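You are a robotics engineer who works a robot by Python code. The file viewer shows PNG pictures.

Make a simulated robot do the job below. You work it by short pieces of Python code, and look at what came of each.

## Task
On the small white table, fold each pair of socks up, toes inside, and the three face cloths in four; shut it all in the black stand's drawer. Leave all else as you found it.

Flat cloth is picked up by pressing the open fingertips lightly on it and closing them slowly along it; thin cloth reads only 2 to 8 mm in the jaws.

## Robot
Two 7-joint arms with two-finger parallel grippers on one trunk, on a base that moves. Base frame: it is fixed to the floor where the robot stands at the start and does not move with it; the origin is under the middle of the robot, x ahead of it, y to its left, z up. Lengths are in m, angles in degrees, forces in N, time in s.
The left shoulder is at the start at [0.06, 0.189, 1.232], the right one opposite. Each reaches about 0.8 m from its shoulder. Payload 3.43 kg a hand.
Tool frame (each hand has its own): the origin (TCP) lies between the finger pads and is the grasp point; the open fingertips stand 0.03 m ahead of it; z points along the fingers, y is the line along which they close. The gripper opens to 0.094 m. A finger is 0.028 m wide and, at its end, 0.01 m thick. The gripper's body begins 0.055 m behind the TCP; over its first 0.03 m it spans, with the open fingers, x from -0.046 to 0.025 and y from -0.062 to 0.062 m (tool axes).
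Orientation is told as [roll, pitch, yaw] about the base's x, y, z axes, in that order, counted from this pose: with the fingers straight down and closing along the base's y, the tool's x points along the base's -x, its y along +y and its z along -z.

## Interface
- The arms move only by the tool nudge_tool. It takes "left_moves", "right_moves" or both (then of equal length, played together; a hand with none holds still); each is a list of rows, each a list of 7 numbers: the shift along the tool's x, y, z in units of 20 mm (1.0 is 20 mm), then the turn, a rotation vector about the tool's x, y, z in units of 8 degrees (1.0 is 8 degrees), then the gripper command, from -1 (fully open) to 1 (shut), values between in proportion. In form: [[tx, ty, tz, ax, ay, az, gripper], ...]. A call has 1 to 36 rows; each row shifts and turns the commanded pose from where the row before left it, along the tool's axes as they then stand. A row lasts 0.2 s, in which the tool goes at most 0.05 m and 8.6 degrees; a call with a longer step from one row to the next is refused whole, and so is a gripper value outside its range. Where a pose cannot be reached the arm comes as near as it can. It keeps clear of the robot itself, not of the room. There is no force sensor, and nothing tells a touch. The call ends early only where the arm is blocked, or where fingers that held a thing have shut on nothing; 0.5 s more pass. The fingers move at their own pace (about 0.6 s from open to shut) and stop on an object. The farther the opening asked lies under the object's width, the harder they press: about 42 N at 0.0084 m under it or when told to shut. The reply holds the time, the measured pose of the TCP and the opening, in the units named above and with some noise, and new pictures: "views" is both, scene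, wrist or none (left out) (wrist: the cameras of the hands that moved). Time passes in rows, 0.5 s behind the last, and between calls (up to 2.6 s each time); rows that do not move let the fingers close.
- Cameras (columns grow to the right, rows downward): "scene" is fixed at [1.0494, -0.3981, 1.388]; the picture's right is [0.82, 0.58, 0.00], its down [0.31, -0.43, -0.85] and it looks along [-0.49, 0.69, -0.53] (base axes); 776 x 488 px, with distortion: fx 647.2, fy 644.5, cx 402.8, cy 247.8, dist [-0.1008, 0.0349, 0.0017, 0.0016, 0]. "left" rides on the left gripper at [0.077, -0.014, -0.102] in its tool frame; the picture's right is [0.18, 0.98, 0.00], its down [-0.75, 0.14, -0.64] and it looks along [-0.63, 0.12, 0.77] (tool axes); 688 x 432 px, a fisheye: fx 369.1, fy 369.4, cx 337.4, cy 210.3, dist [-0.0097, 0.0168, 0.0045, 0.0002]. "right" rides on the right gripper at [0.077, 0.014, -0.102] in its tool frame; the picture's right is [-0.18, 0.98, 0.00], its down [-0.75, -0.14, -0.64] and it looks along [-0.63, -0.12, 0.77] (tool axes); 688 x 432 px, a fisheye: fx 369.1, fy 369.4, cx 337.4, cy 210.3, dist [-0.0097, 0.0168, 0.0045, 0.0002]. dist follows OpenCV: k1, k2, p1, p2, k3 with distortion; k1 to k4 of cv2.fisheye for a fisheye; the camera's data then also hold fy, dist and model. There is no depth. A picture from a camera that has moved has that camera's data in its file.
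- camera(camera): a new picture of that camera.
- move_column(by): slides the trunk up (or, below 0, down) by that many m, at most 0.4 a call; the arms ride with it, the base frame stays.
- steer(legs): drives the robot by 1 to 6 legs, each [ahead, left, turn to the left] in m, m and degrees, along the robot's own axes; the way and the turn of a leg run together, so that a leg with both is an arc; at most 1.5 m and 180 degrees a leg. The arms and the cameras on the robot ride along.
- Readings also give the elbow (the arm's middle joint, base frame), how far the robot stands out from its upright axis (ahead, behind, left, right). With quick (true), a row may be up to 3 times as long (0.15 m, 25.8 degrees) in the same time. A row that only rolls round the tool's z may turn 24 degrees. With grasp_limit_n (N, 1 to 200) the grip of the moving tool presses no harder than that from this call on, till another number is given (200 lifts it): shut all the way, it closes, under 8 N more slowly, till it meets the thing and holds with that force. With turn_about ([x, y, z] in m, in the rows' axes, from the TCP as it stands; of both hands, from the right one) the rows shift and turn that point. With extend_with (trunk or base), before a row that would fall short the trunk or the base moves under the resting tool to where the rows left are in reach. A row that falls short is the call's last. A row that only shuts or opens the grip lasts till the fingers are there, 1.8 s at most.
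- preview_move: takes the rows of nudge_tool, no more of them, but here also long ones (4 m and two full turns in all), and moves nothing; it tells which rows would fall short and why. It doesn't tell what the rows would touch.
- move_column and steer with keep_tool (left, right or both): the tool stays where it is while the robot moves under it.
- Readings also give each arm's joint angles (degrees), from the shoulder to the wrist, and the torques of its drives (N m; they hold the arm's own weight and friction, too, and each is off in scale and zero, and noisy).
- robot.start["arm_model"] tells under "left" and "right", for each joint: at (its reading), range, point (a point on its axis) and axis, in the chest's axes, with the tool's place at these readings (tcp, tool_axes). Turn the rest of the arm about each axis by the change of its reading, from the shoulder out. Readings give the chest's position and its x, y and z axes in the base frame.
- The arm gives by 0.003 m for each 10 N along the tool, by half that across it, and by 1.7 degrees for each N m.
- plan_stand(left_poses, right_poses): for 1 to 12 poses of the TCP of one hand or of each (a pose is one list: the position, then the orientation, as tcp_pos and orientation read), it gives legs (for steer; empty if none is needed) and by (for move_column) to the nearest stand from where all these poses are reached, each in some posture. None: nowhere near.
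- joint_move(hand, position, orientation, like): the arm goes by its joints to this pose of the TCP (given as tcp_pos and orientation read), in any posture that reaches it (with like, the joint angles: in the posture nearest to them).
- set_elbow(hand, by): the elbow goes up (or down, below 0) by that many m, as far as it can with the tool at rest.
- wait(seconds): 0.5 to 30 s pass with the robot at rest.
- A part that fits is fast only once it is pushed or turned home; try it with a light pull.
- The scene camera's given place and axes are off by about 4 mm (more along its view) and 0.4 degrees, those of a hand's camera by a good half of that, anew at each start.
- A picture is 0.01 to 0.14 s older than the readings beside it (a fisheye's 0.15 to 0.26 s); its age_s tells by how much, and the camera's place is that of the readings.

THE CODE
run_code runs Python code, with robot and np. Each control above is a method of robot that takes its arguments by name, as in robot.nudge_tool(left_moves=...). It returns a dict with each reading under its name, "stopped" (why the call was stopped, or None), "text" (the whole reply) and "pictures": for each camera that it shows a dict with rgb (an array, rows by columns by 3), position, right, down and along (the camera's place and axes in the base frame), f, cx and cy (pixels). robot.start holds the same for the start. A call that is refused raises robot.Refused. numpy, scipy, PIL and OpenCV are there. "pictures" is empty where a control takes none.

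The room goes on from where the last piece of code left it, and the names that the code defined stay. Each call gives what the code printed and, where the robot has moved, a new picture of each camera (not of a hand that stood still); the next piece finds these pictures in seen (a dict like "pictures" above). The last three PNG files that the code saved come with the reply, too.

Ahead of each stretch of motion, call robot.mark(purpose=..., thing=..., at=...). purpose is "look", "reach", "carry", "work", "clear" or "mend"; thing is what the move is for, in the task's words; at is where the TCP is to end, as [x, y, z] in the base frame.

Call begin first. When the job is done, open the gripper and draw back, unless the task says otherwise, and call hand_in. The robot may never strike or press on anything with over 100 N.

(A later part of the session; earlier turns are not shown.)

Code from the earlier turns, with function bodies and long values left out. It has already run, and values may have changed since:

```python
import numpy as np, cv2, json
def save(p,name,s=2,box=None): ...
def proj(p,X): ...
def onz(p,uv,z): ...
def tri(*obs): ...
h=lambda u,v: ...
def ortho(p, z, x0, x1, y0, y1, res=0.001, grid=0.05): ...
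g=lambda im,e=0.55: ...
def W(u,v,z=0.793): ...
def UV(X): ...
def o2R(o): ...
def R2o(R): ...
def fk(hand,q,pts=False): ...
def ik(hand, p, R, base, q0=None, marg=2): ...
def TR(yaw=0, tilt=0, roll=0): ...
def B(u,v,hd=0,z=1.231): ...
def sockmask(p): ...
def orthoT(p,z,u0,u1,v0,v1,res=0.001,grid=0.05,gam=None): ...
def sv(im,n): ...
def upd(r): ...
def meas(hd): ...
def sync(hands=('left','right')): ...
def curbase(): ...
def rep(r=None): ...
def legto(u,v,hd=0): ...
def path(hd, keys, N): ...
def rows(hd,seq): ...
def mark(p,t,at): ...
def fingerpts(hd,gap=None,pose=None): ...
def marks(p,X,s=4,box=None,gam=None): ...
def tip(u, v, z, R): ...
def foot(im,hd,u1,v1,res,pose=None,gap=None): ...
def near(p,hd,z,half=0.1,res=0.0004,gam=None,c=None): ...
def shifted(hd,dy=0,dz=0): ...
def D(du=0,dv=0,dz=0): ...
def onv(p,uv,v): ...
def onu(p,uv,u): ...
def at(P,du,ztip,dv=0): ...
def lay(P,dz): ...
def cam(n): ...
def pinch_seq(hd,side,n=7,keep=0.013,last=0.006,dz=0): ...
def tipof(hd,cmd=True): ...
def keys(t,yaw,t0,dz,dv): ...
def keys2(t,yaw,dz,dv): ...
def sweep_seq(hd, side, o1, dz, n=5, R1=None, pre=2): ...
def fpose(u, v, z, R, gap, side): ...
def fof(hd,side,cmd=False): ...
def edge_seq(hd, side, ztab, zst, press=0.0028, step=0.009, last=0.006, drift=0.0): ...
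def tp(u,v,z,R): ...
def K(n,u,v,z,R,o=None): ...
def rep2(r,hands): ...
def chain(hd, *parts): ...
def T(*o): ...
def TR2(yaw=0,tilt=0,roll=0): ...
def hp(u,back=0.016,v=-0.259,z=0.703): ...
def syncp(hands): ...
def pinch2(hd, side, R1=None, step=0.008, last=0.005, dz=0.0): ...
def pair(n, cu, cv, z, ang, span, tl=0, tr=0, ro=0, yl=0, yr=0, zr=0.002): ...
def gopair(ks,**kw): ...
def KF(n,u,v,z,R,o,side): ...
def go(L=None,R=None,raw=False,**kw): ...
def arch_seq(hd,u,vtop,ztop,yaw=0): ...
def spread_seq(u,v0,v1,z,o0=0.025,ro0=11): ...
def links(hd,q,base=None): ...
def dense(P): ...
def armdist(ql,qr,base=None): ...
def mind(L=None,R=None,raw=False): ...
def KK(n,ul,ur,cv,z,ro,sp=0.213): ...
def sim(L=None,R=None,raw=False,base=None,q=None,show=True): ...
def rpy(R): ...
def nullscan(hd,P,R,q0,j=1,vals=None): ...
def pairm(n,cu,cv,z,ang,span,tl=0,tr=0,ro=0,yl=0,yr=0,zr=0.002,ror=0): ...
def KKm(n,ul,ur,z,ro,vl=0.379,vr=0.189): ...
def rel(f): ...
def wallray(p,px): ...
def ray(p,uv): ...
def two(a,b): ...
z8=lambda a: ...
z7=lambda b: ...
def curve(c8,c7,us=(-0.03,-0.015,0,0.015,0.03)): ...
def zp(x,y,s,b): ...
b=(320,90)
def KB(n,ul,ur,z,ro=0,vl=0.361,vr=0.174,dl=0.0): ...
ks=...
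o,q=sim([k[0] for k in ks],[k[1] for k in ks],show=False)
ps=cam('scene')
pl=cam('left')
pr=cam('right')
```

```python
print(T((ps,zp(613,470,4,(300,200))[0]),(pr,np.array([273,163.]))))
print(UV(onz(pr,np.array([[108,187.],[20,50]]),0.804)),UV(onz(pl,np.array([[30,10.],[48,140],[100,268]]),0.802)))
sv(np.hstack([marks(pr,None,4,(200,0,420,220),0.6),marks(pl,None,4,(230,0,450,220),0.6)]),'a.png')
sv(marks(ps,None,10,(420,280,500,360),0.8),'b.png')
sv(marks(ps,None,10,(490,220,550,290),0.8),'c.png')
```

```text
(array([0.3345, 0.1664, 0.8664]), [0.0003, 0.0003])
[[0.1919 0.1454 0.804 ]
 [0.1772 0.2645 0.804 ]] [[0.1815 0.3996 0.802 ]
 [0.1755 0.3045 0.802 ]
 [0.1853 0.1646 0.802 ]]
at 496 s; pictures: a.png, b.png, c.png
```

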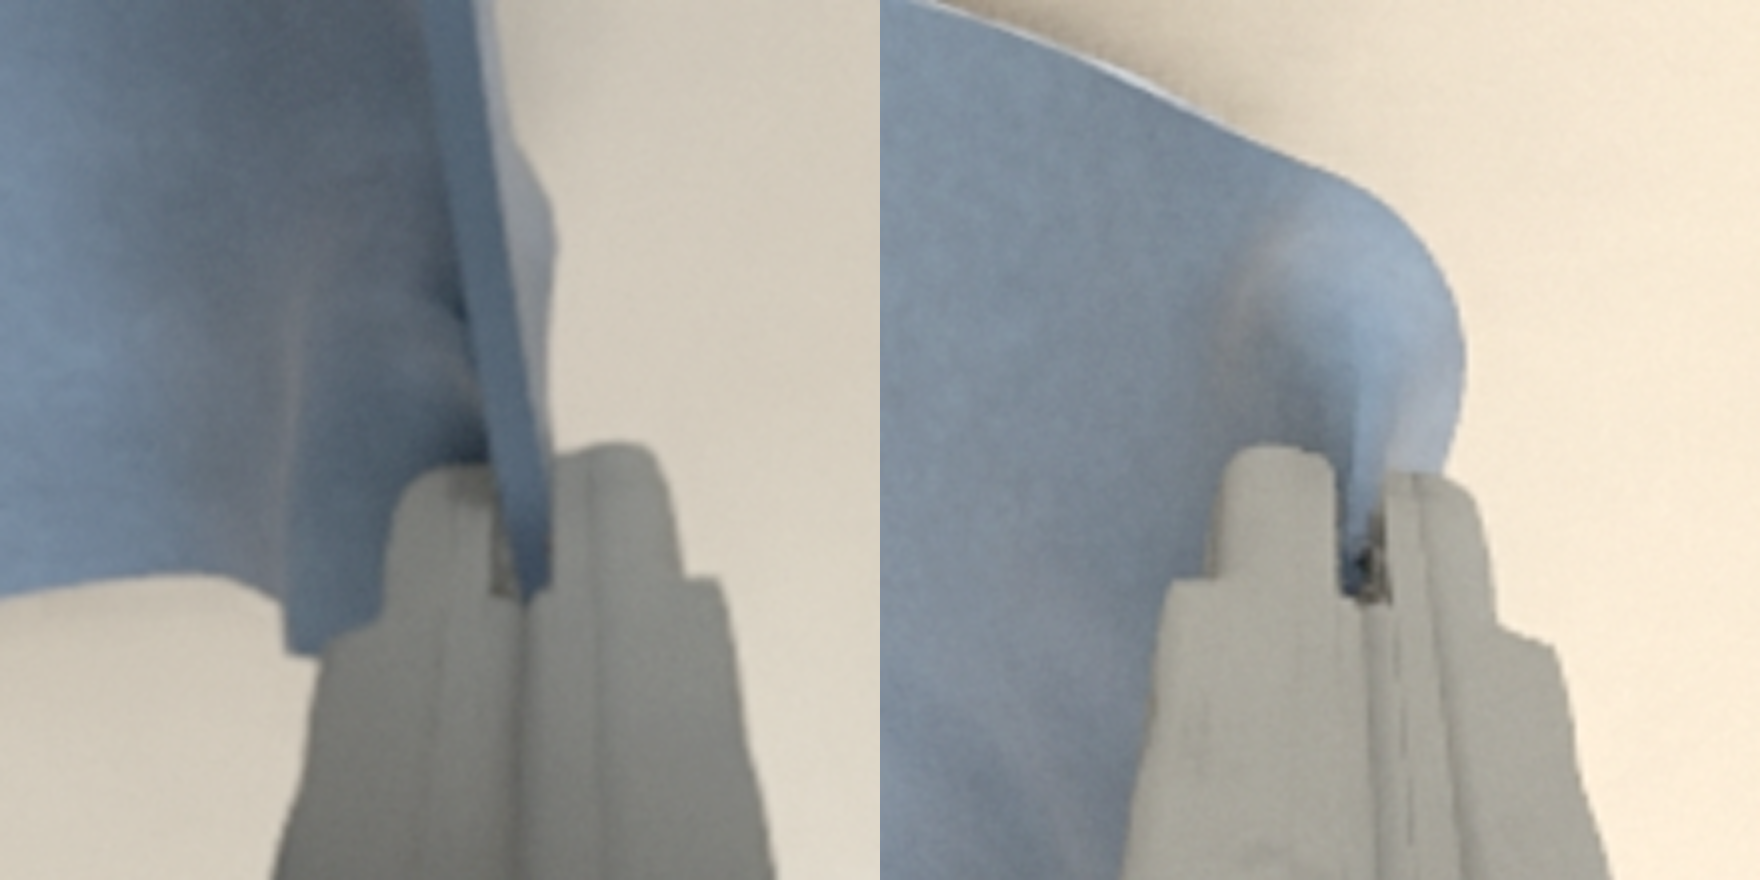

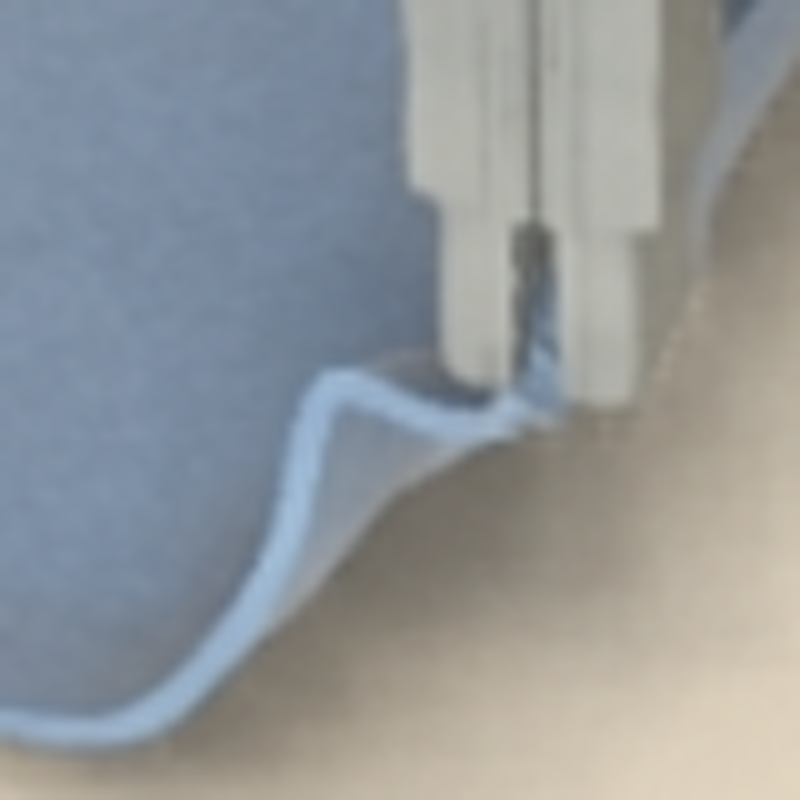

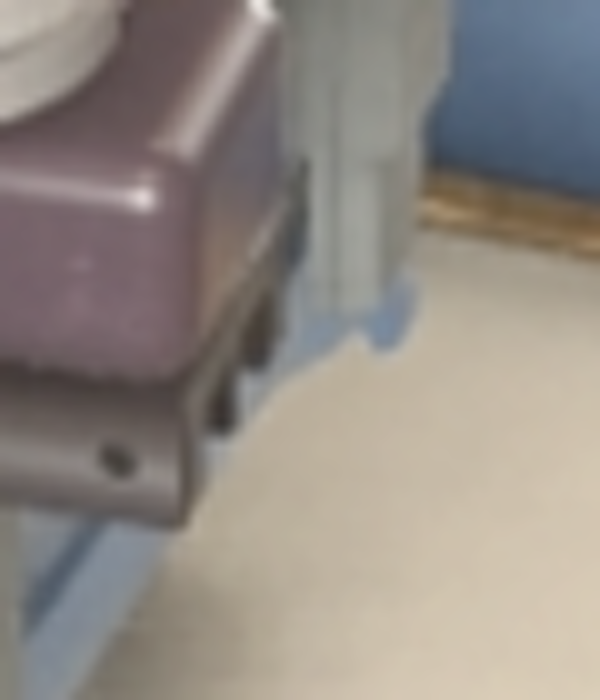

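```python
ks=[KB(4,0.325,0.325,0.898,7,0.359,0.172),KB(9,0.25,0.256,0.868,15,0.356,0.169),KB(13,0.196,0.208,0.823,24,0.355,0.168)]
o,q=sim([k[0] for k in ks],[k[1] for k in ks],show=False); print(min(o),q)
mark('work','blue face cloth',ks[-1][1][1])
r=gopair(ks)
ps=cam('scene'); pl=cam('left'); pr=cam('right')
sv(orthoT(ps,0.806,0.1,0.4,0.08,0.48,0.0005,0.05,0.8),'a.png')
sv(marks(ps,None,5,(300,220,500,380),0.8),'b.png')
sv(np.hstack([near(pl,'left',0.805,0.09,0.0003,0.7),near(pr,'right',0.805,0.09,0.0003,0.7)]),'c.png')
```

```text
0.186 {'left': array([ -15.1,   23.2,   95. ,   46.9, -143.5,   10.3,   68.1]), 'right': array([-20.9,  26.6,  95. ,  35.2, -63.2,   8.1, 172. ])}
Traceback (most recent call last):
  File "code211", line 4, in <module>
    r=gopair(ks)
  File "code74", line 6, in gopair
    def gopair(ks,**kw): return go(L=[k[0] for k in ks],R=[k[1] for k in ks],**kw)
                                ~~^^^^^^^^^^^^^^^^^^^^^^^^^^^^^^^^^^^^^^^^^^^^^^^^
  File "code83", line 13, in go
    return _go2(L=L,R=R,raw=raw,**kw)
  File "code27", line 15, in go
    if 'every row is in reach' not in t and not force: raise RuntimeError('NOT MOVED: '+t[:700])
                                                       ^^^^^^^^^^^^^^^^^^^^^^^^^^^^^^^^^^^^^^^^^
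RuntimeError: NOT MOVED: left hand would fall short: row 12 (row 12: joint 3 at its end (1 is at the shoulder); short by 0.006 m and 1.0 degrees; another posture of the arm reaches the last pose; with extend_with the robot looks for a place from which the rows are in reach)
right hand would fall short: row 13 (row 13: joint 3, 7 at its end (1 is at the shoulder); short by 0.014 m and 2.0 degrees; another posture of the arm reaches the last pose; with extend_with the robot looks for a place from which the rows are in reach)
at 496 s; pictures: scene
```

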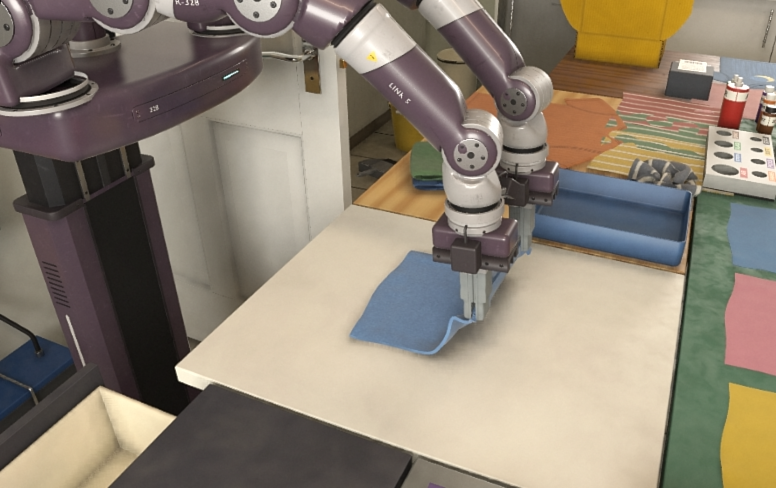

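```python
print([j['range'] for j in robot.start['arm_model']['right']['joints']] if 'joints' in robot.start['arm_model']['right'] else robot.start['arm_model']['right'])
for ro in (6,10,14):
    ks=[KB(4,0.325,0.325,0.898,6,0.359,0.172),KB(9,0.25,0.256,0.868,(6+ro)/2,0.356,0.169),KB(13,0.196,0.208,0.823,ro,0.355,0.168)]
    o,q=sim([k[0] for k in ks],[k[1] for k in ks],show=False); print(ro,min(o),q)
```

```text
{'at': [-29.97, 22.06, 24.34, 111.03, -0.03, 22.08, 30.29], 'range': [[-129.0, 129.0], [-18.0, 155.0], [-26.0, 95.0], [2.0, 147.0], [-164.0, 164.0], [-115.0, 55.0], [-172.0, 172.0]], 'point': [[0.0584, -0.1901, -0.0997], [0.0583, -0.1903, 0.0003], [0.1098, -0.1606, 0.1475], [0.23, -0.0914, 0.2321], [0.2866, -0.0587, 0.1656], [0.3479, -0.0232, -0.0041], [0.3486, -0.0229, -0.0741]], 'axis': [[0.0014, 0.0012, -1.0], [-0.4995, 0.8663, 0.0003], [-0.4995, 0.8663, 0.0003], [-0.4995, 0.8663, 0.0003], [0.3337, 0.1928, -0.9227], [-0.4999, 0.8661, 0.0001], [0.0089, 0.0053, -0.9999]], 'slides': [False, False, False, False, False, False, False], 'tcp': [0.3498, -0.0221, -0.2091], 'tool_axes': [[-0.9999, 0.0052, -0.0089], [0.0052, 1.0, 0.0054], [0.0089, 0.0053, -0.9999]]}
6 0.186 {'left': array([-12.1,  47.8,  44.1,  77.6, -14.6,   4.7, -63.1]), 'right': array([-17.7,  57.8,  25.7,  85.6, -19.4,   5.5, 126.6])}
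10 0.186 {'left': array([-12.6,  37.2,  65.2,  63.8, -27.1,   4.7, -50.2]), 'right': array([-18.5,  45.3,  50.6,  70.3, -35.6,   5.4, 143.4])}
14 0.186 {'left': array([-13.3,  28.5,  83.6,  49.8, -35.2,   5.5, -41.7]), 'right': array([-19.3,  35.7,  70.9,  55.6, -45. ,   6.5, 153.3])}
at 496 s; pictures: none, as the robot has not moved
```

```python
ks=[KB(4,0.325,0.325,0.898,7,0.359,0.172),KB(9,0.25,0.256,0.868,6,0.356,0.169),KB(13,0.197,0.208,0.823,2,0.355,0.168)]
o,q=sim([k[0] for k in ks],[k[1] for k in ks],show=True)
mark('work','blue face cloth',ks[-1][1][1])
r=gopair(ks)
ps=cam('scene'); pl=cam('left'); pr=cam('right')
sv(orthoT(ps,0.806,0.1,0.4,0.08,0.48,0.0005,0.05,0.8),'a.png')
sv(marks(ps,None,5,(300,220,500,380),0.8),'b.png')
sv(np.hstack([near(pl,'left',0.805,0.09,0.0003,0.7),near(pr,'right',0.805,0.09,0.0003,0.7)]),'c.png')
```

```text
1 (0.187, array([0.339, 0.361, 1.12 ]), array([0.333, 0.174, 1.122])) [ -8  69  15  52  -1  38 -81] [-13  75   2  60  -2  38 105]
3 (0.187, array([0.31 , 0.359, 1.13 ]), array([0.309, 0.172, 1.132])) [ -8  60  20  62  -2  31 -80] [-14  68   5  69  -3  32 106]
5 (0.187, array([0.282, 0.359, 1.129]), array([0.284, 0.171, 1.131])) [ -9  55  24  69  -2  26 -79] [-14  63   8  76  -4  26 108]
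7 (0.187, array([0.253, 0.357, 1.118]), array([0.257, 0.17 , 1.12 ])) [-10  51  28  74  -3  20 -77] [-15  60  11  82  -5  20 110]
9 (0.187, array([0.226, 0.356, 1.102]), array([0.231, 0.169, 1.104])) [-10  50  32  78  -4  15 -76] [-16  59  14  86  -6  15 112]
11 (0.187, array([0.205, 0.355, 1.083]), array([0.213, 0.168, 1.085])) [-11  50  34  80  -4  11 -75] [-16  60  16  88  -6  12 112]
13 (0.187, array([0.19 , 0.355, 1.058]), array([0.2  , 0.168, 1.06 ])) [-12  53  35  80  -2  10 -76] [-17  63  17  87  -3  11 110]
left tip [0.1971 0.3524 0.8241] err [-0.2 -2.6  1.1] 0.4 gap 0.0029 q [-12, 52, 36, 80, -4, 9, -74] tq [0.53, -12.96, -3.63, -1.67] cz 1.249
right tip [0.2083 0.1686 0.8251] err [0.2 0.4 0.2] 0.6 gap 0.004 q [-17, 62, 18, 87, 0, 10, 107] tq [0.82, -13.22, -7.58, -1.69] cz 1.249
at 499 s; pictures: scene, right, left, a.png, b.png, c.png
```

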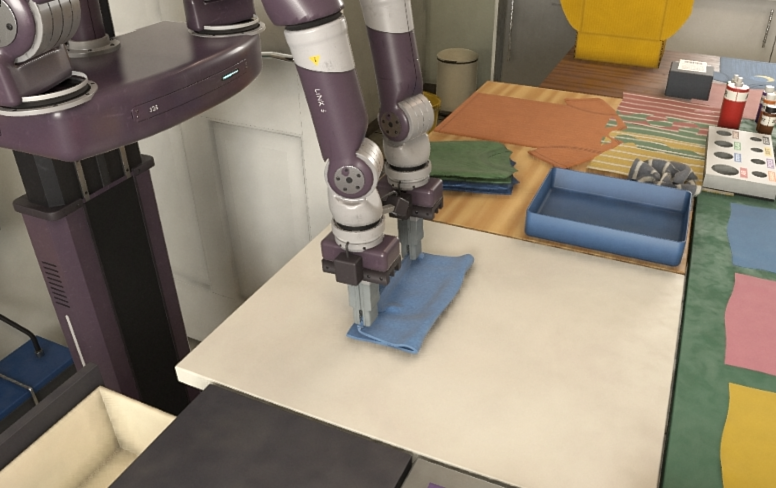

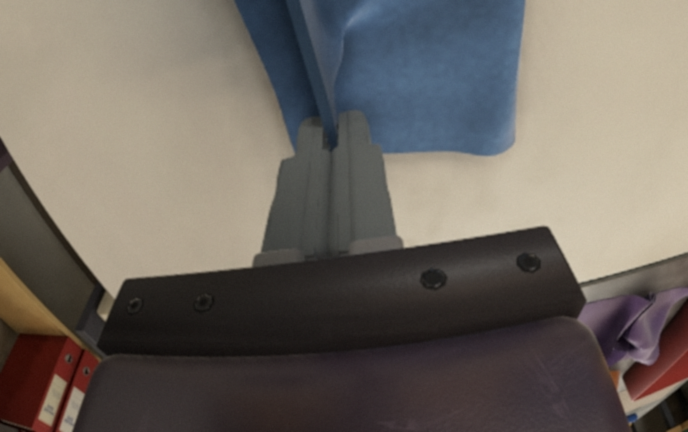

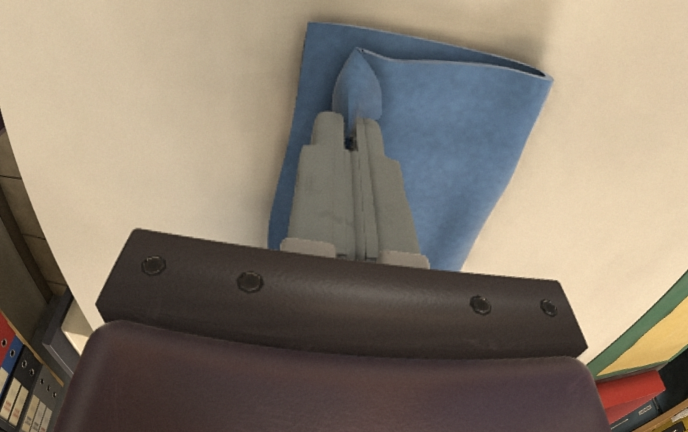

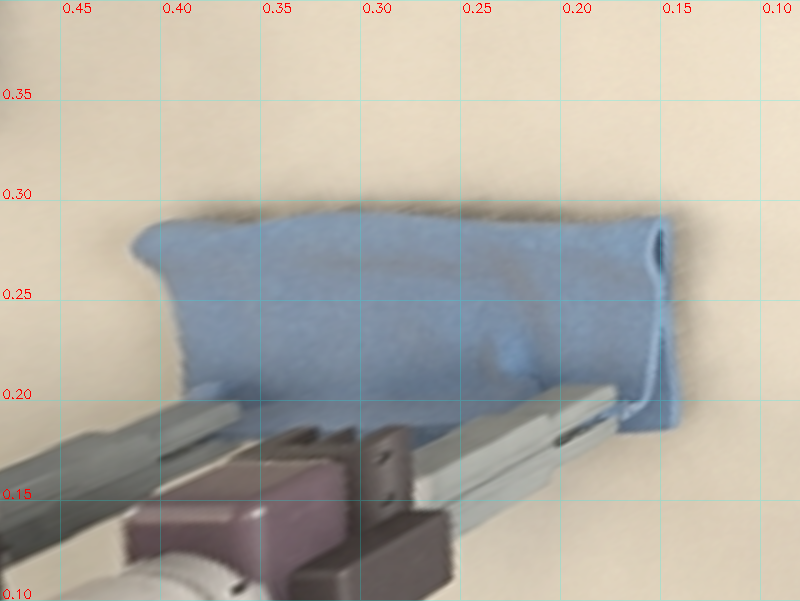

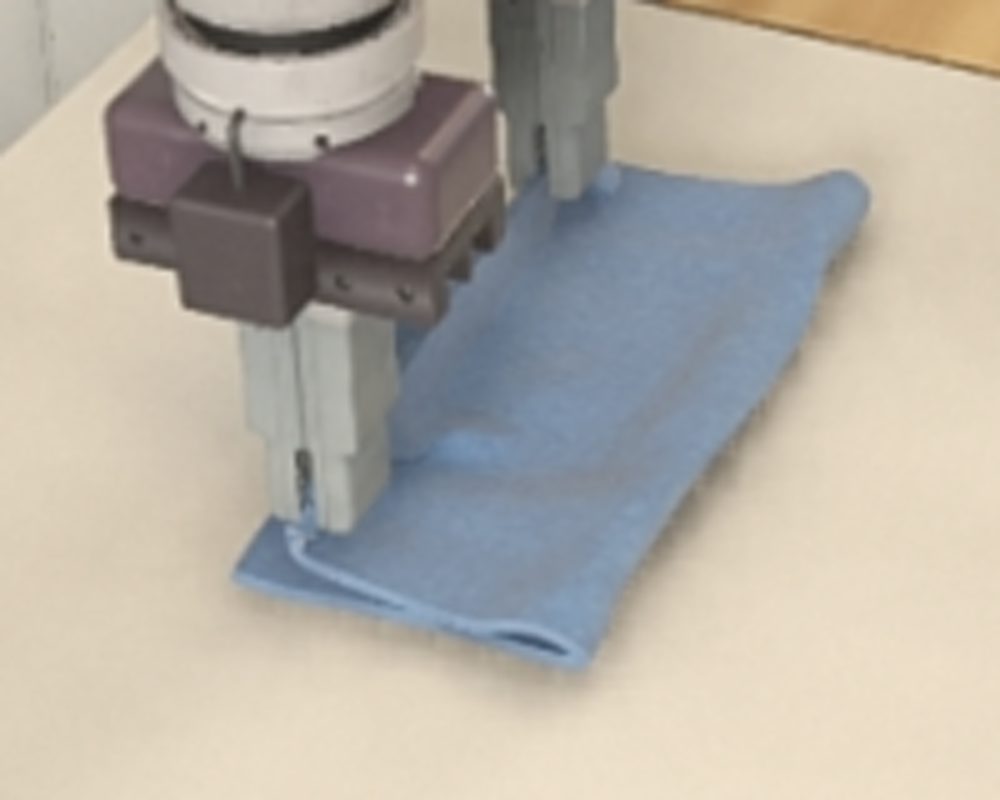

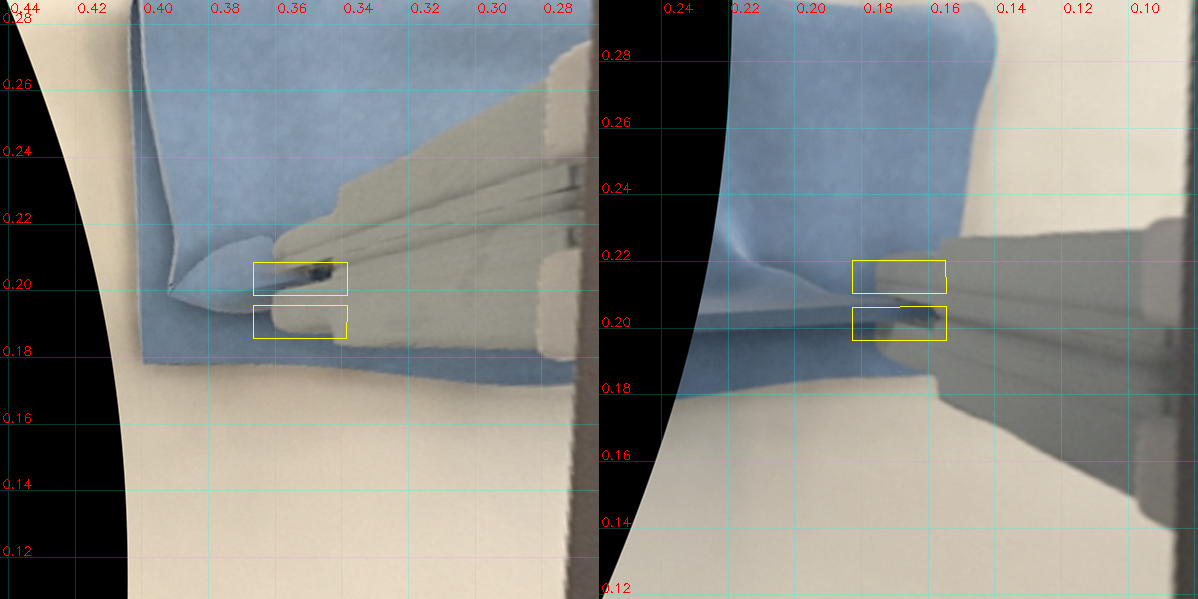

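```python
fl=fof('left',1,True); fr=fof('right',1,True); print(fl,fr)
R2=TR(-90,0,2); R0_=TR(-90,0,0)
L=[KF(2,fl[0],fl[1],0.823,R2,0.022,1),KF(5,fl[0]+0.002,fl[1],0.826,R0_,0.062,1),KF(9,fl[0]+0.006,fl[1]+0.005,0.885,R0_,0.062,1),K(15,0.17,0.49,0.945,TR(-70),0.062),K(22,0.17,0.585,0.96,TR(-45),0.062)]
R=[KF(2,fr[0],fr[1],0.825,R2,0.022,1),KF(5,fr[0]+0.002,fr[1],0.828,R0_,0.062,1),KF(9,fr[0]+0.006,fr[1]+0.003,0.885,TR(-86),0.062,1),K(15,0.215,0.255,0.905,TR(-45,0,-2),0.06),KF(22,0.232,0.348,0.872,TR(0,0,-4.5),0.058,-1)]
sim(L,R); _=go(L,R,dry=True)
```

```text
[0.197 0.355 0.823] [0.208 0.168 0.825]
1 (0.187, array([0.183, 0.355, 1.057]), array([0.194, 0.168, 1.06 ])) [-12  52  36  80  -2   9 -76] [-17  62  19  87  -4  10 110]
3 (0.187, array([0.173, 0.355, 1.058]), array([0.184, 0.168, 1.06 ])) [-12  51  37  82  -2   8 -76] [-18  61  20  90  -3   9 110]
5 (0.187, array([0.168, 0.355, 1.061]), array([0.179, 0.168, 1.063])) [-12  50  38  84   1   8 -78] [-18  60  20  91   0  10 108]
7 (0.188, array([0.17 , 0.356, 1.085]), array([0.18 , 0.168, 1.085])) [-12  46  37  87   0  10 -78] [-18  55  20  94   0  11 107]
9 (0.191, array([0.172, 0.36 , 1.12 ]), array([0.183, 0.169, 1.12 ])) [-11  40  36  91   0  13 -79] [-18  51  19  97   0  14 104]
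11 (0.205, array([0.172, 0.388, 1.13 ]), array([0.193, 0.185, 1.13 ])) [ -7  35  36  94   0  14 -80] [-20  51  17  95   0  18  96]
13 (0.224, array([0.171, 0.443, 1.137]), array([0.209, 0.221, 1.137])) [  2  31  36  97   0  16 -80] [-24  54  14  90   0  24  84]
15 (0.235, array([0.17, 0.49, 1.14]), array([0.22 , 0.261, 1.14 ])) [ 10  30  34  98   0  18 -80] [-28  57  11  84  -1  30  73]
17 (0.233, array([0.17 , 0.522, 1.137]), array([0.227, 0.296, 1.137])) [ 15  30  34  97   0  20 -78] [-31  62   8  77  -2  35  64]
19 (0.225, array([0.17 , 0.551, 1.127]), array([0.231, 0.335, 1.128])) [ 19  30  32  96   0  22 -75] [-34  68   6  70  -3  40  56]
21 (0.21, array([0.17 , 0.575, 1.115]), array([0.232, 0.375, 1.112])) [ 23  31  32  94   0  24 -71] [-38  76   2  60  -4  45  47]
22 (0.2, array([0.17 , 0.585, 1.106]), array([0.232, 0.395, 1.104])) [ 24  32  31  93   0  24 -69] [-40  80   0  54  -5  49  43]
left_moves 26 max step 0.0256 3.8
right_moves 26 max step 0.0186 7.3
every row is in reach
at 499 s; pictures: scene
```

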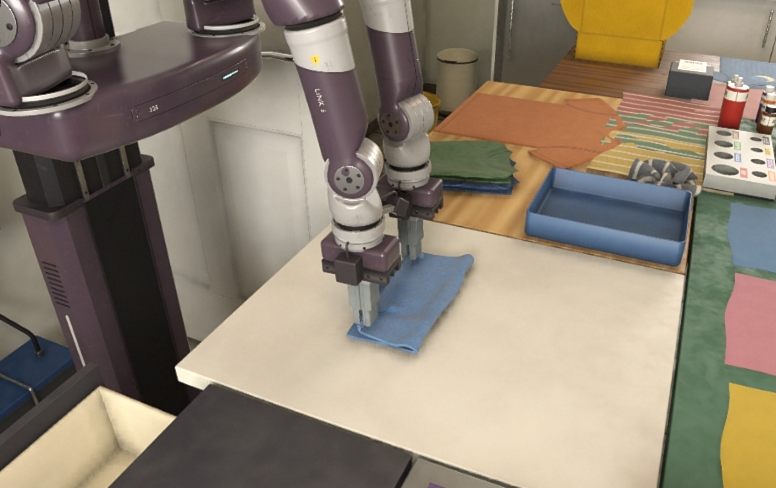

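```python
mark('clear','blue face cloth',R[2][1])
r=go(L[:3],R[:3])
ps=cam('scene'); pl=cam('left'); pr=cam('right')
sv(orthoT(ps,0.806,0.1,0.4,0.08,0.48,0.0005,0.05,0.8),'a.png')
sv(marks(ps,None,5,(300,220,500,380),0.8),'b.png')
sv(np.hstack([near(pl,'left',0.805,0.11,0.0004,0.7),near(pr,'right',0.805,0.11,0.0004,0.7)]),'c.png')
```

```text
left tip [0.1713 0.3582 0.885 ] err [-0.8 -1.9  0. ] 0.5 gap 0.0615 q [-12, 40, 36, 91, -2, 12, -77] tq [-0.92, -12.69, -4.3, -2.69] cz 1.2489
right tip [0.1827 0.1683 0.8847] err [-0.5 -0.5 -0.3] 0.4 gap 0.0617 q [-18, 50, 19, 97, 0, 13, 103] tq [-0.44, -12.25, -8.84, -2.6] cz 1.2489
at 502 s; pictures: scene, right, left, a.png, b.png, c.png
```

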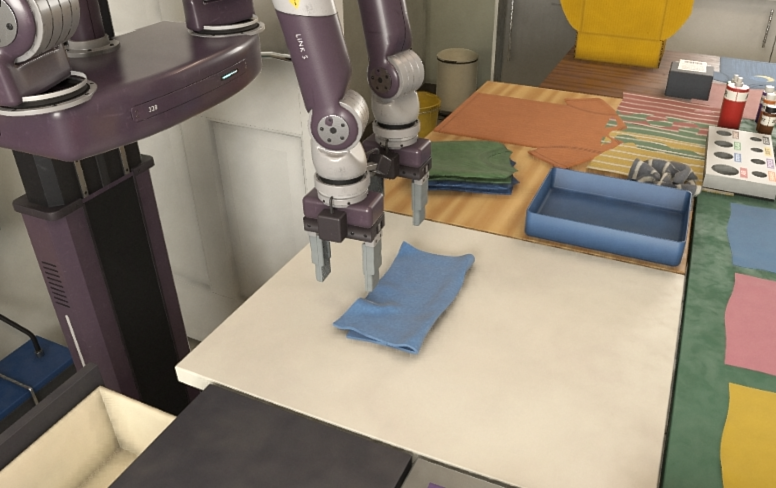

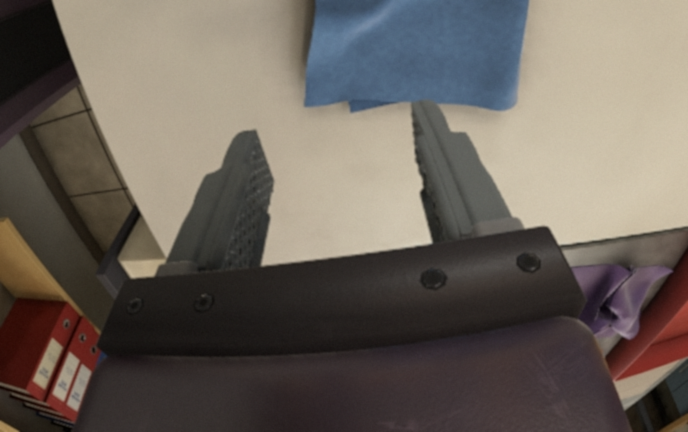

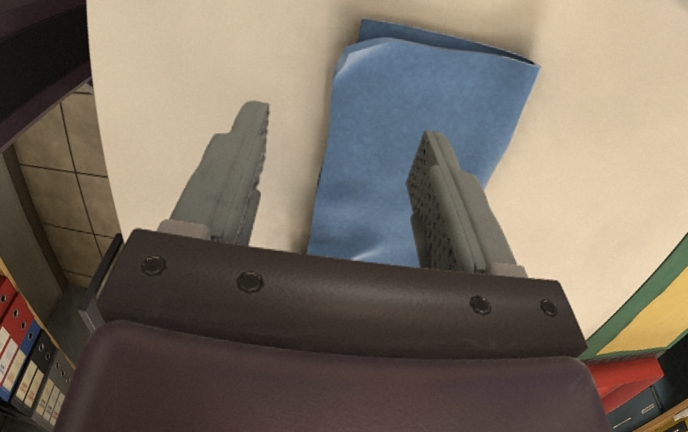

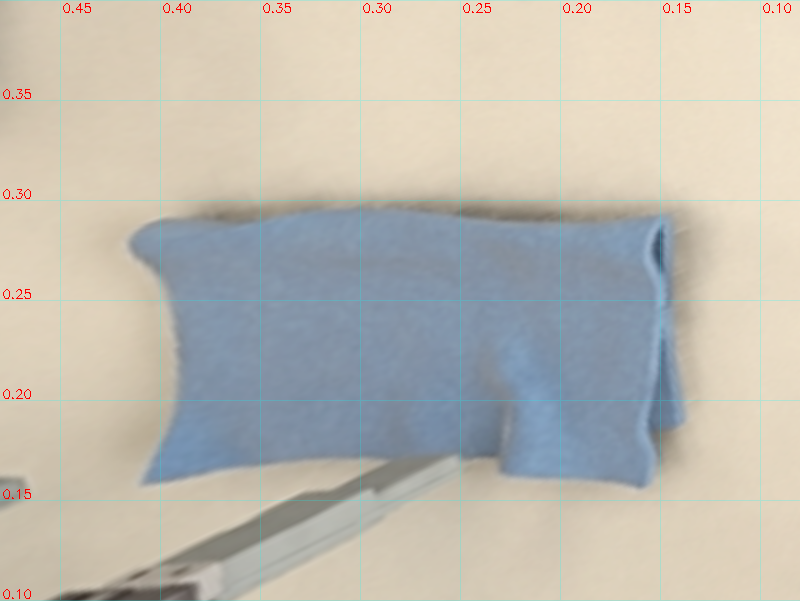

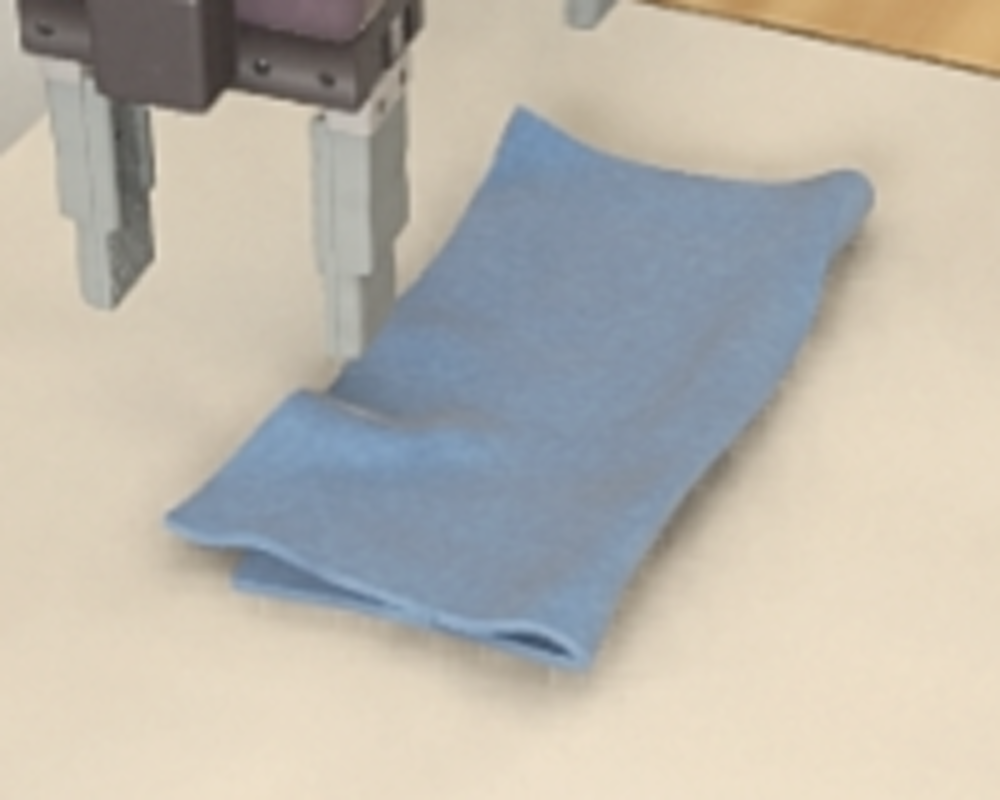

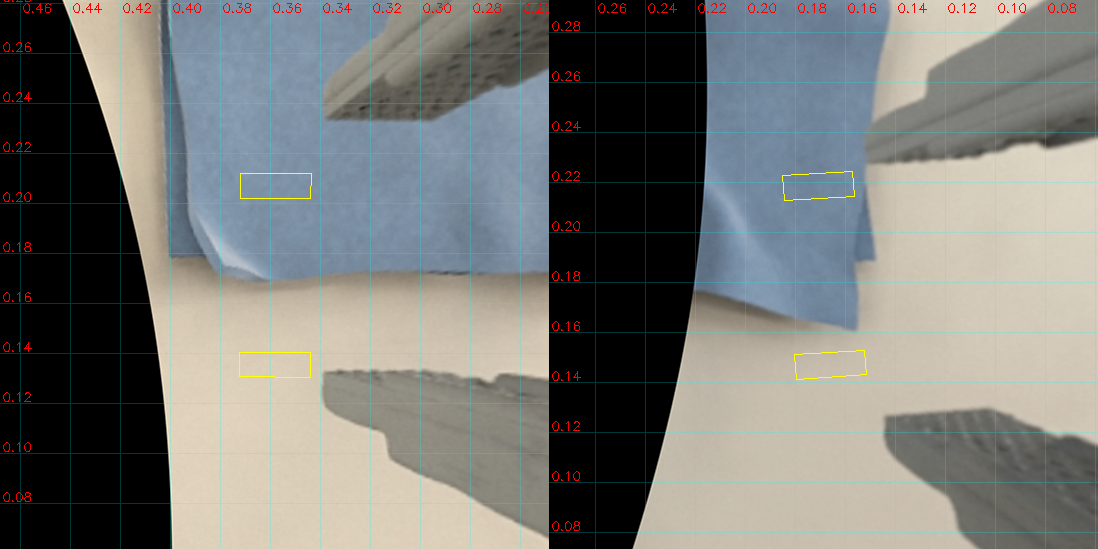

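```python
L=[K(6,0.17,0.49,0.945,TR(-70),0.062),K(14,0.17,0.585,0.96,TR(-45),0.062)]
R=[K(7,0.215,0.265,0.90,TR(-43,0,-2),0.06),KF(14,0.23,0.346,0.862,TR(0,0,-4.5),0.058,-1)]
o,q=sim(L,R,show=False); print(min(o),q)
mark('reach','blue face cloth',R[-1][1])
r=go(L,R)
ps=cam('scene'); pr=cam('right')
sv(marks(ps,None,5,(300,220,500,380),0.8),'b.png')
sv(near(pr,'right',0.806,0.12,0.0003,0.7),'c.png')
```

```text
0.201 {'left': array([ 24. ,  31.8,  30.7,  93.3,   0.1,  24.3, -68.7]), 'right': array([-39.8,  81.5,   0.5,  53.3,  -4.7,  47.8,  42.7])}
left tip [0.1698 0.5832 0.9602] err [-0.1 -1.7  0.2] 0.3 gap 0.0615 q [24, 31, 31, 94, 0, 24, -68] tq [-0.41, -12.31, -5.12, -4.29] cz 1.2492
right tip [0.2292 0.3748 0.8596] err [-0.8 -0.2 -0.1] 0.2 gap 0.0588 q [-40, 79, 2, 54, -5, 46, 43] tq [-0.32, -16.56, -10.22, -4.57] cz 1.2492
at 505 s; pictures: scene, right, left, b.png, c.png
```

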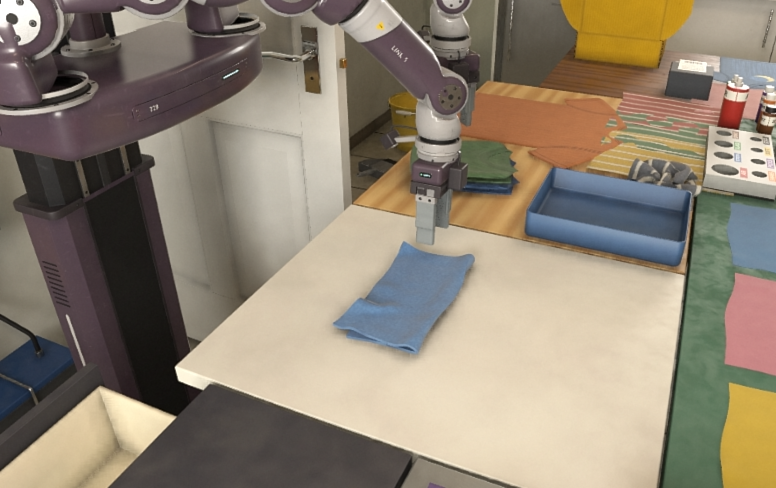

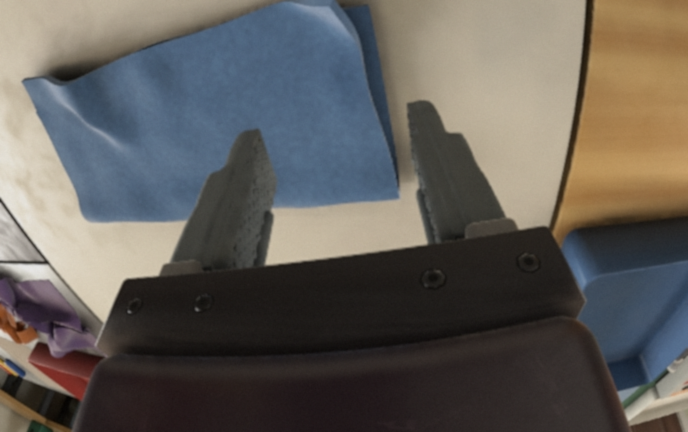

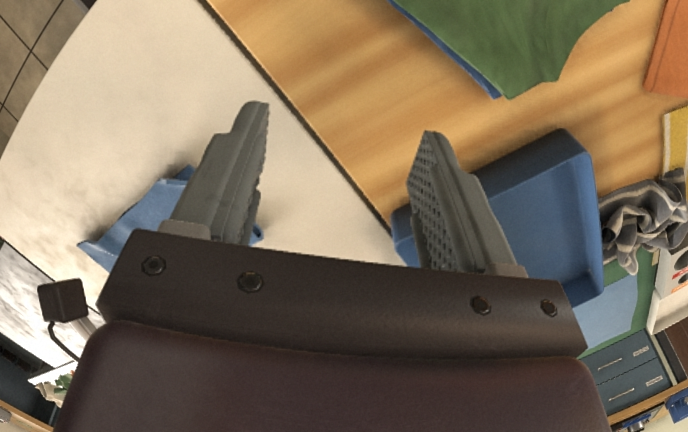

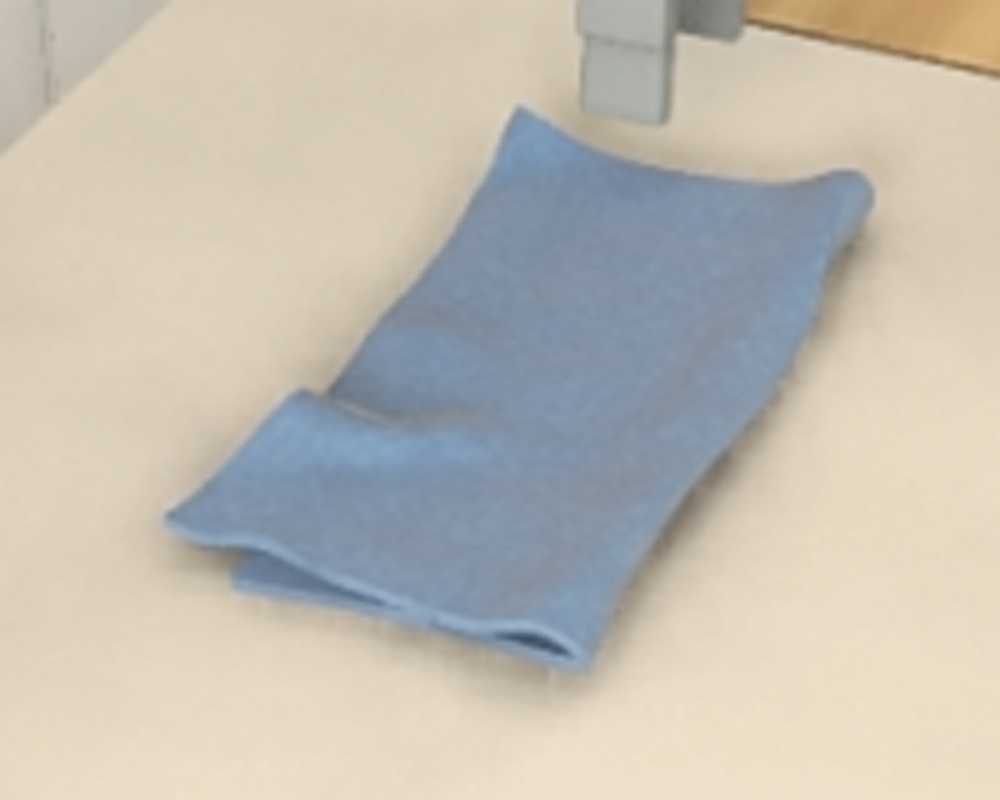

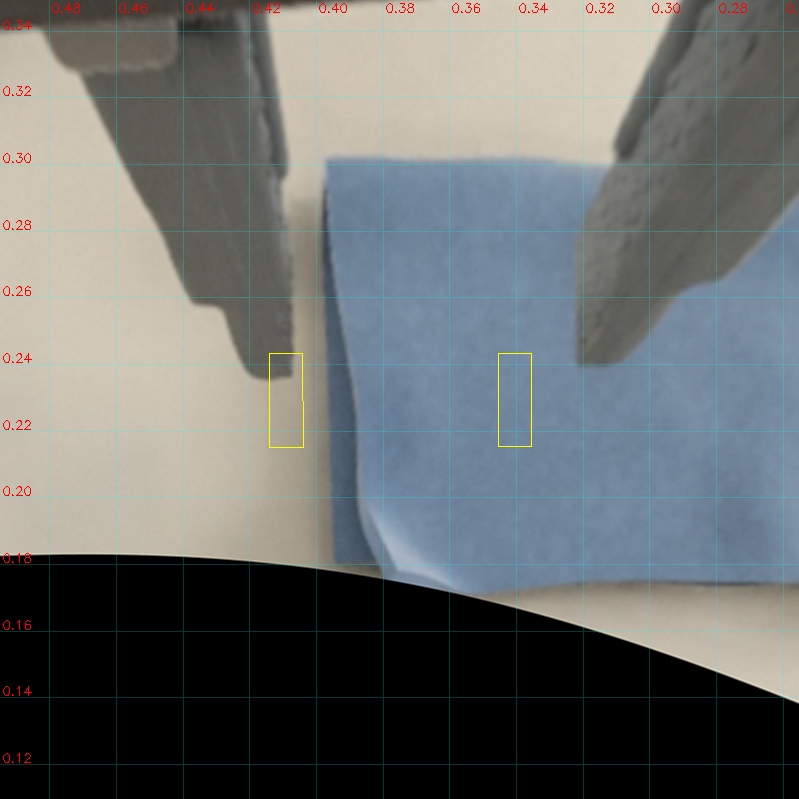

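```python
Rg=TR(0,0,-4.5)
seq=chain('right',[KF(3,0.234,0.3455,0.815,Rg,0.058,-1),KF(5,0.234,0.3455,0.805,Rg,0.058,-1)],lambda:edge_seq('right',-1,0.8025,0.8073,step=0.008,last=0.011))
mark('reach','blue face cloth',seq[-1][0])
r=go(R=seq,raw=True)
ps=cam('scene'); pr=cam('right')
sv(marks(ps,None,5,(300,200,500,360),0.8),'b.png')
sv(marks(pr,None,3,(180,0,480,260),0.6),'c.png')
```

```text
right tip [0.2354 0.3533 0.809 ] err [1.1 2.2 5. ] 0.6 gap 0.0113 q [-37, 86, 3, 50, -5, 43, 41] tq [-0.61, -10.26, -5.2, -1.39] cz 1.2491
at 508 s; pictures: scene, right, b.png, c.png
```

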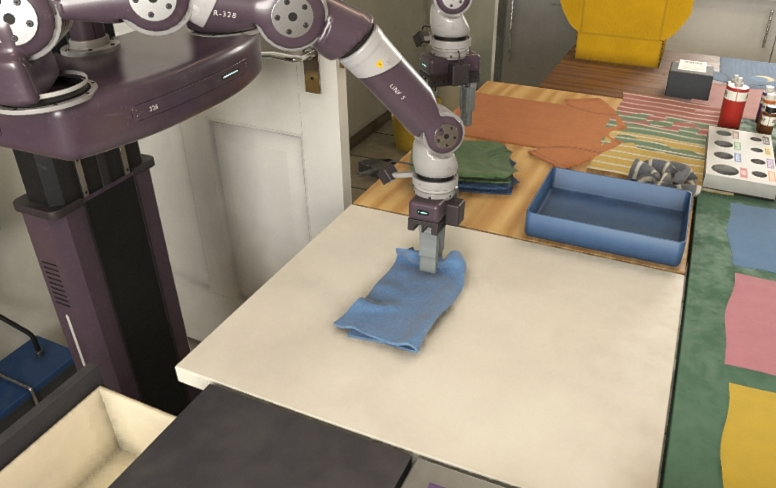

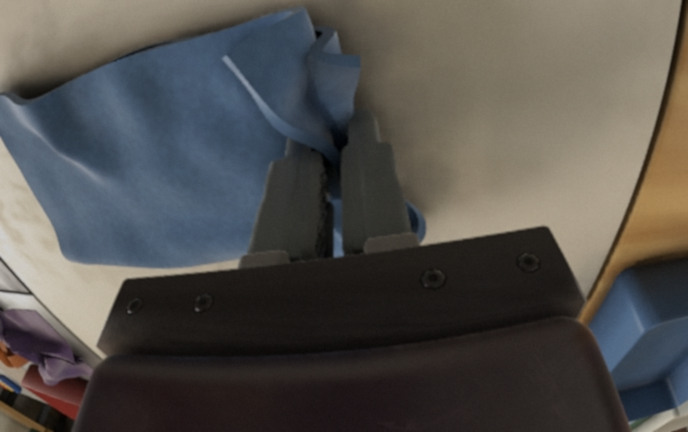

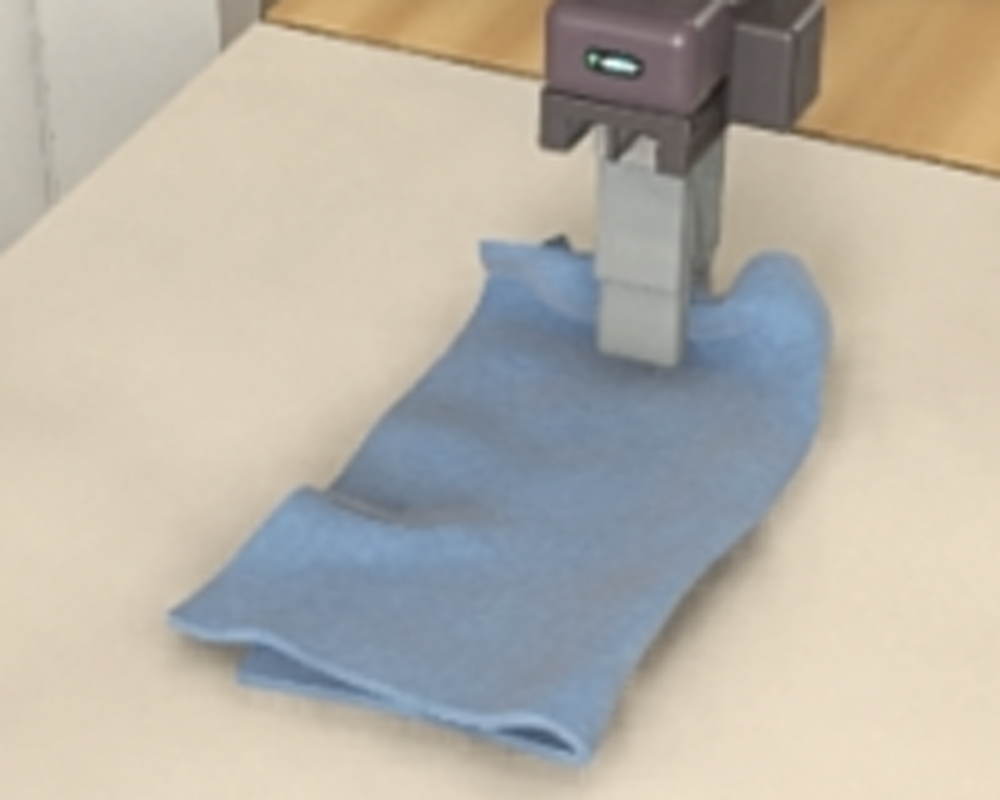

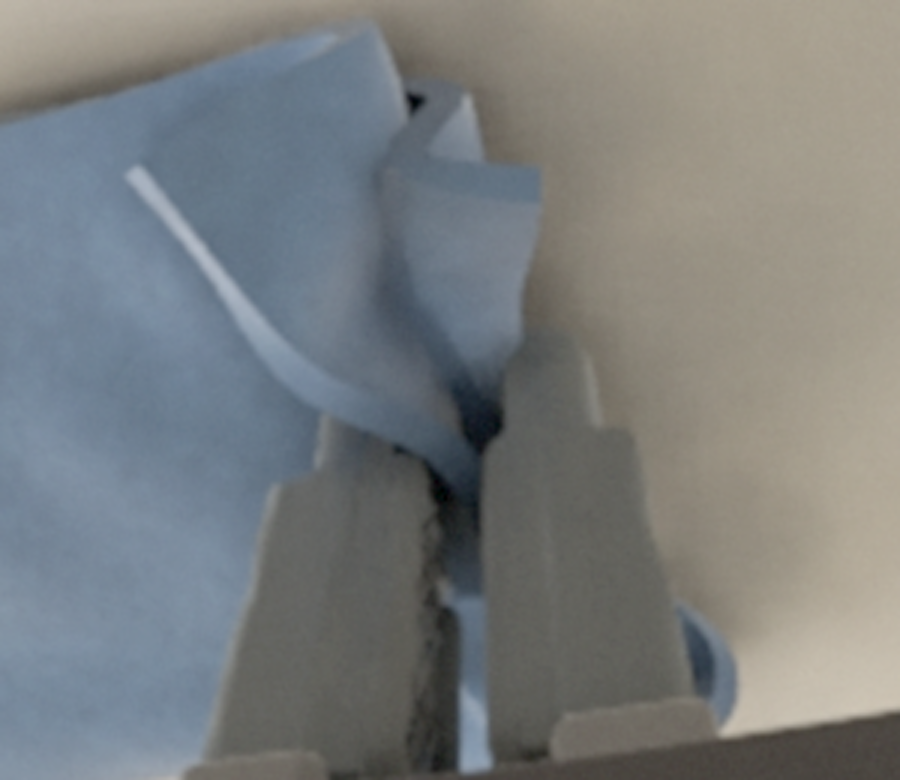

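```python
u0,v0=0.234,0.351
Rk=[K(3,u0,v0-0.002,0.842,TR(0,0,0),0),K(7,u0,v0-0.041,0.88,TR(0,0,10),0),K(11,u0,v0-0.096,0.874,TR(0,0,22),0)]
mark('work','blue face cloth',tp(u0,0.198,0.832,TR(0,0,32)))
r=go(R=Rk)
ps=cam('scene'); pr=cam('right')
sv(marks(ps,None,5,(300,200,500,360),0.8),'b.png')
sv(marks(pr,None,2,(60,0,560,280),0.6),'c.png')
```

```text
right tip [0.2347 0.2546 0.8741] err [ 0.6 -0.4  0.1] 0.2 gap 0.0076 q [-15, 57, 24, 77, 55, 26, -35] tq [-1.06, -14.36, -9.1, -3.0] cz 1.2522
at 511 s; pictures: scene, right, b.png, c.png
```

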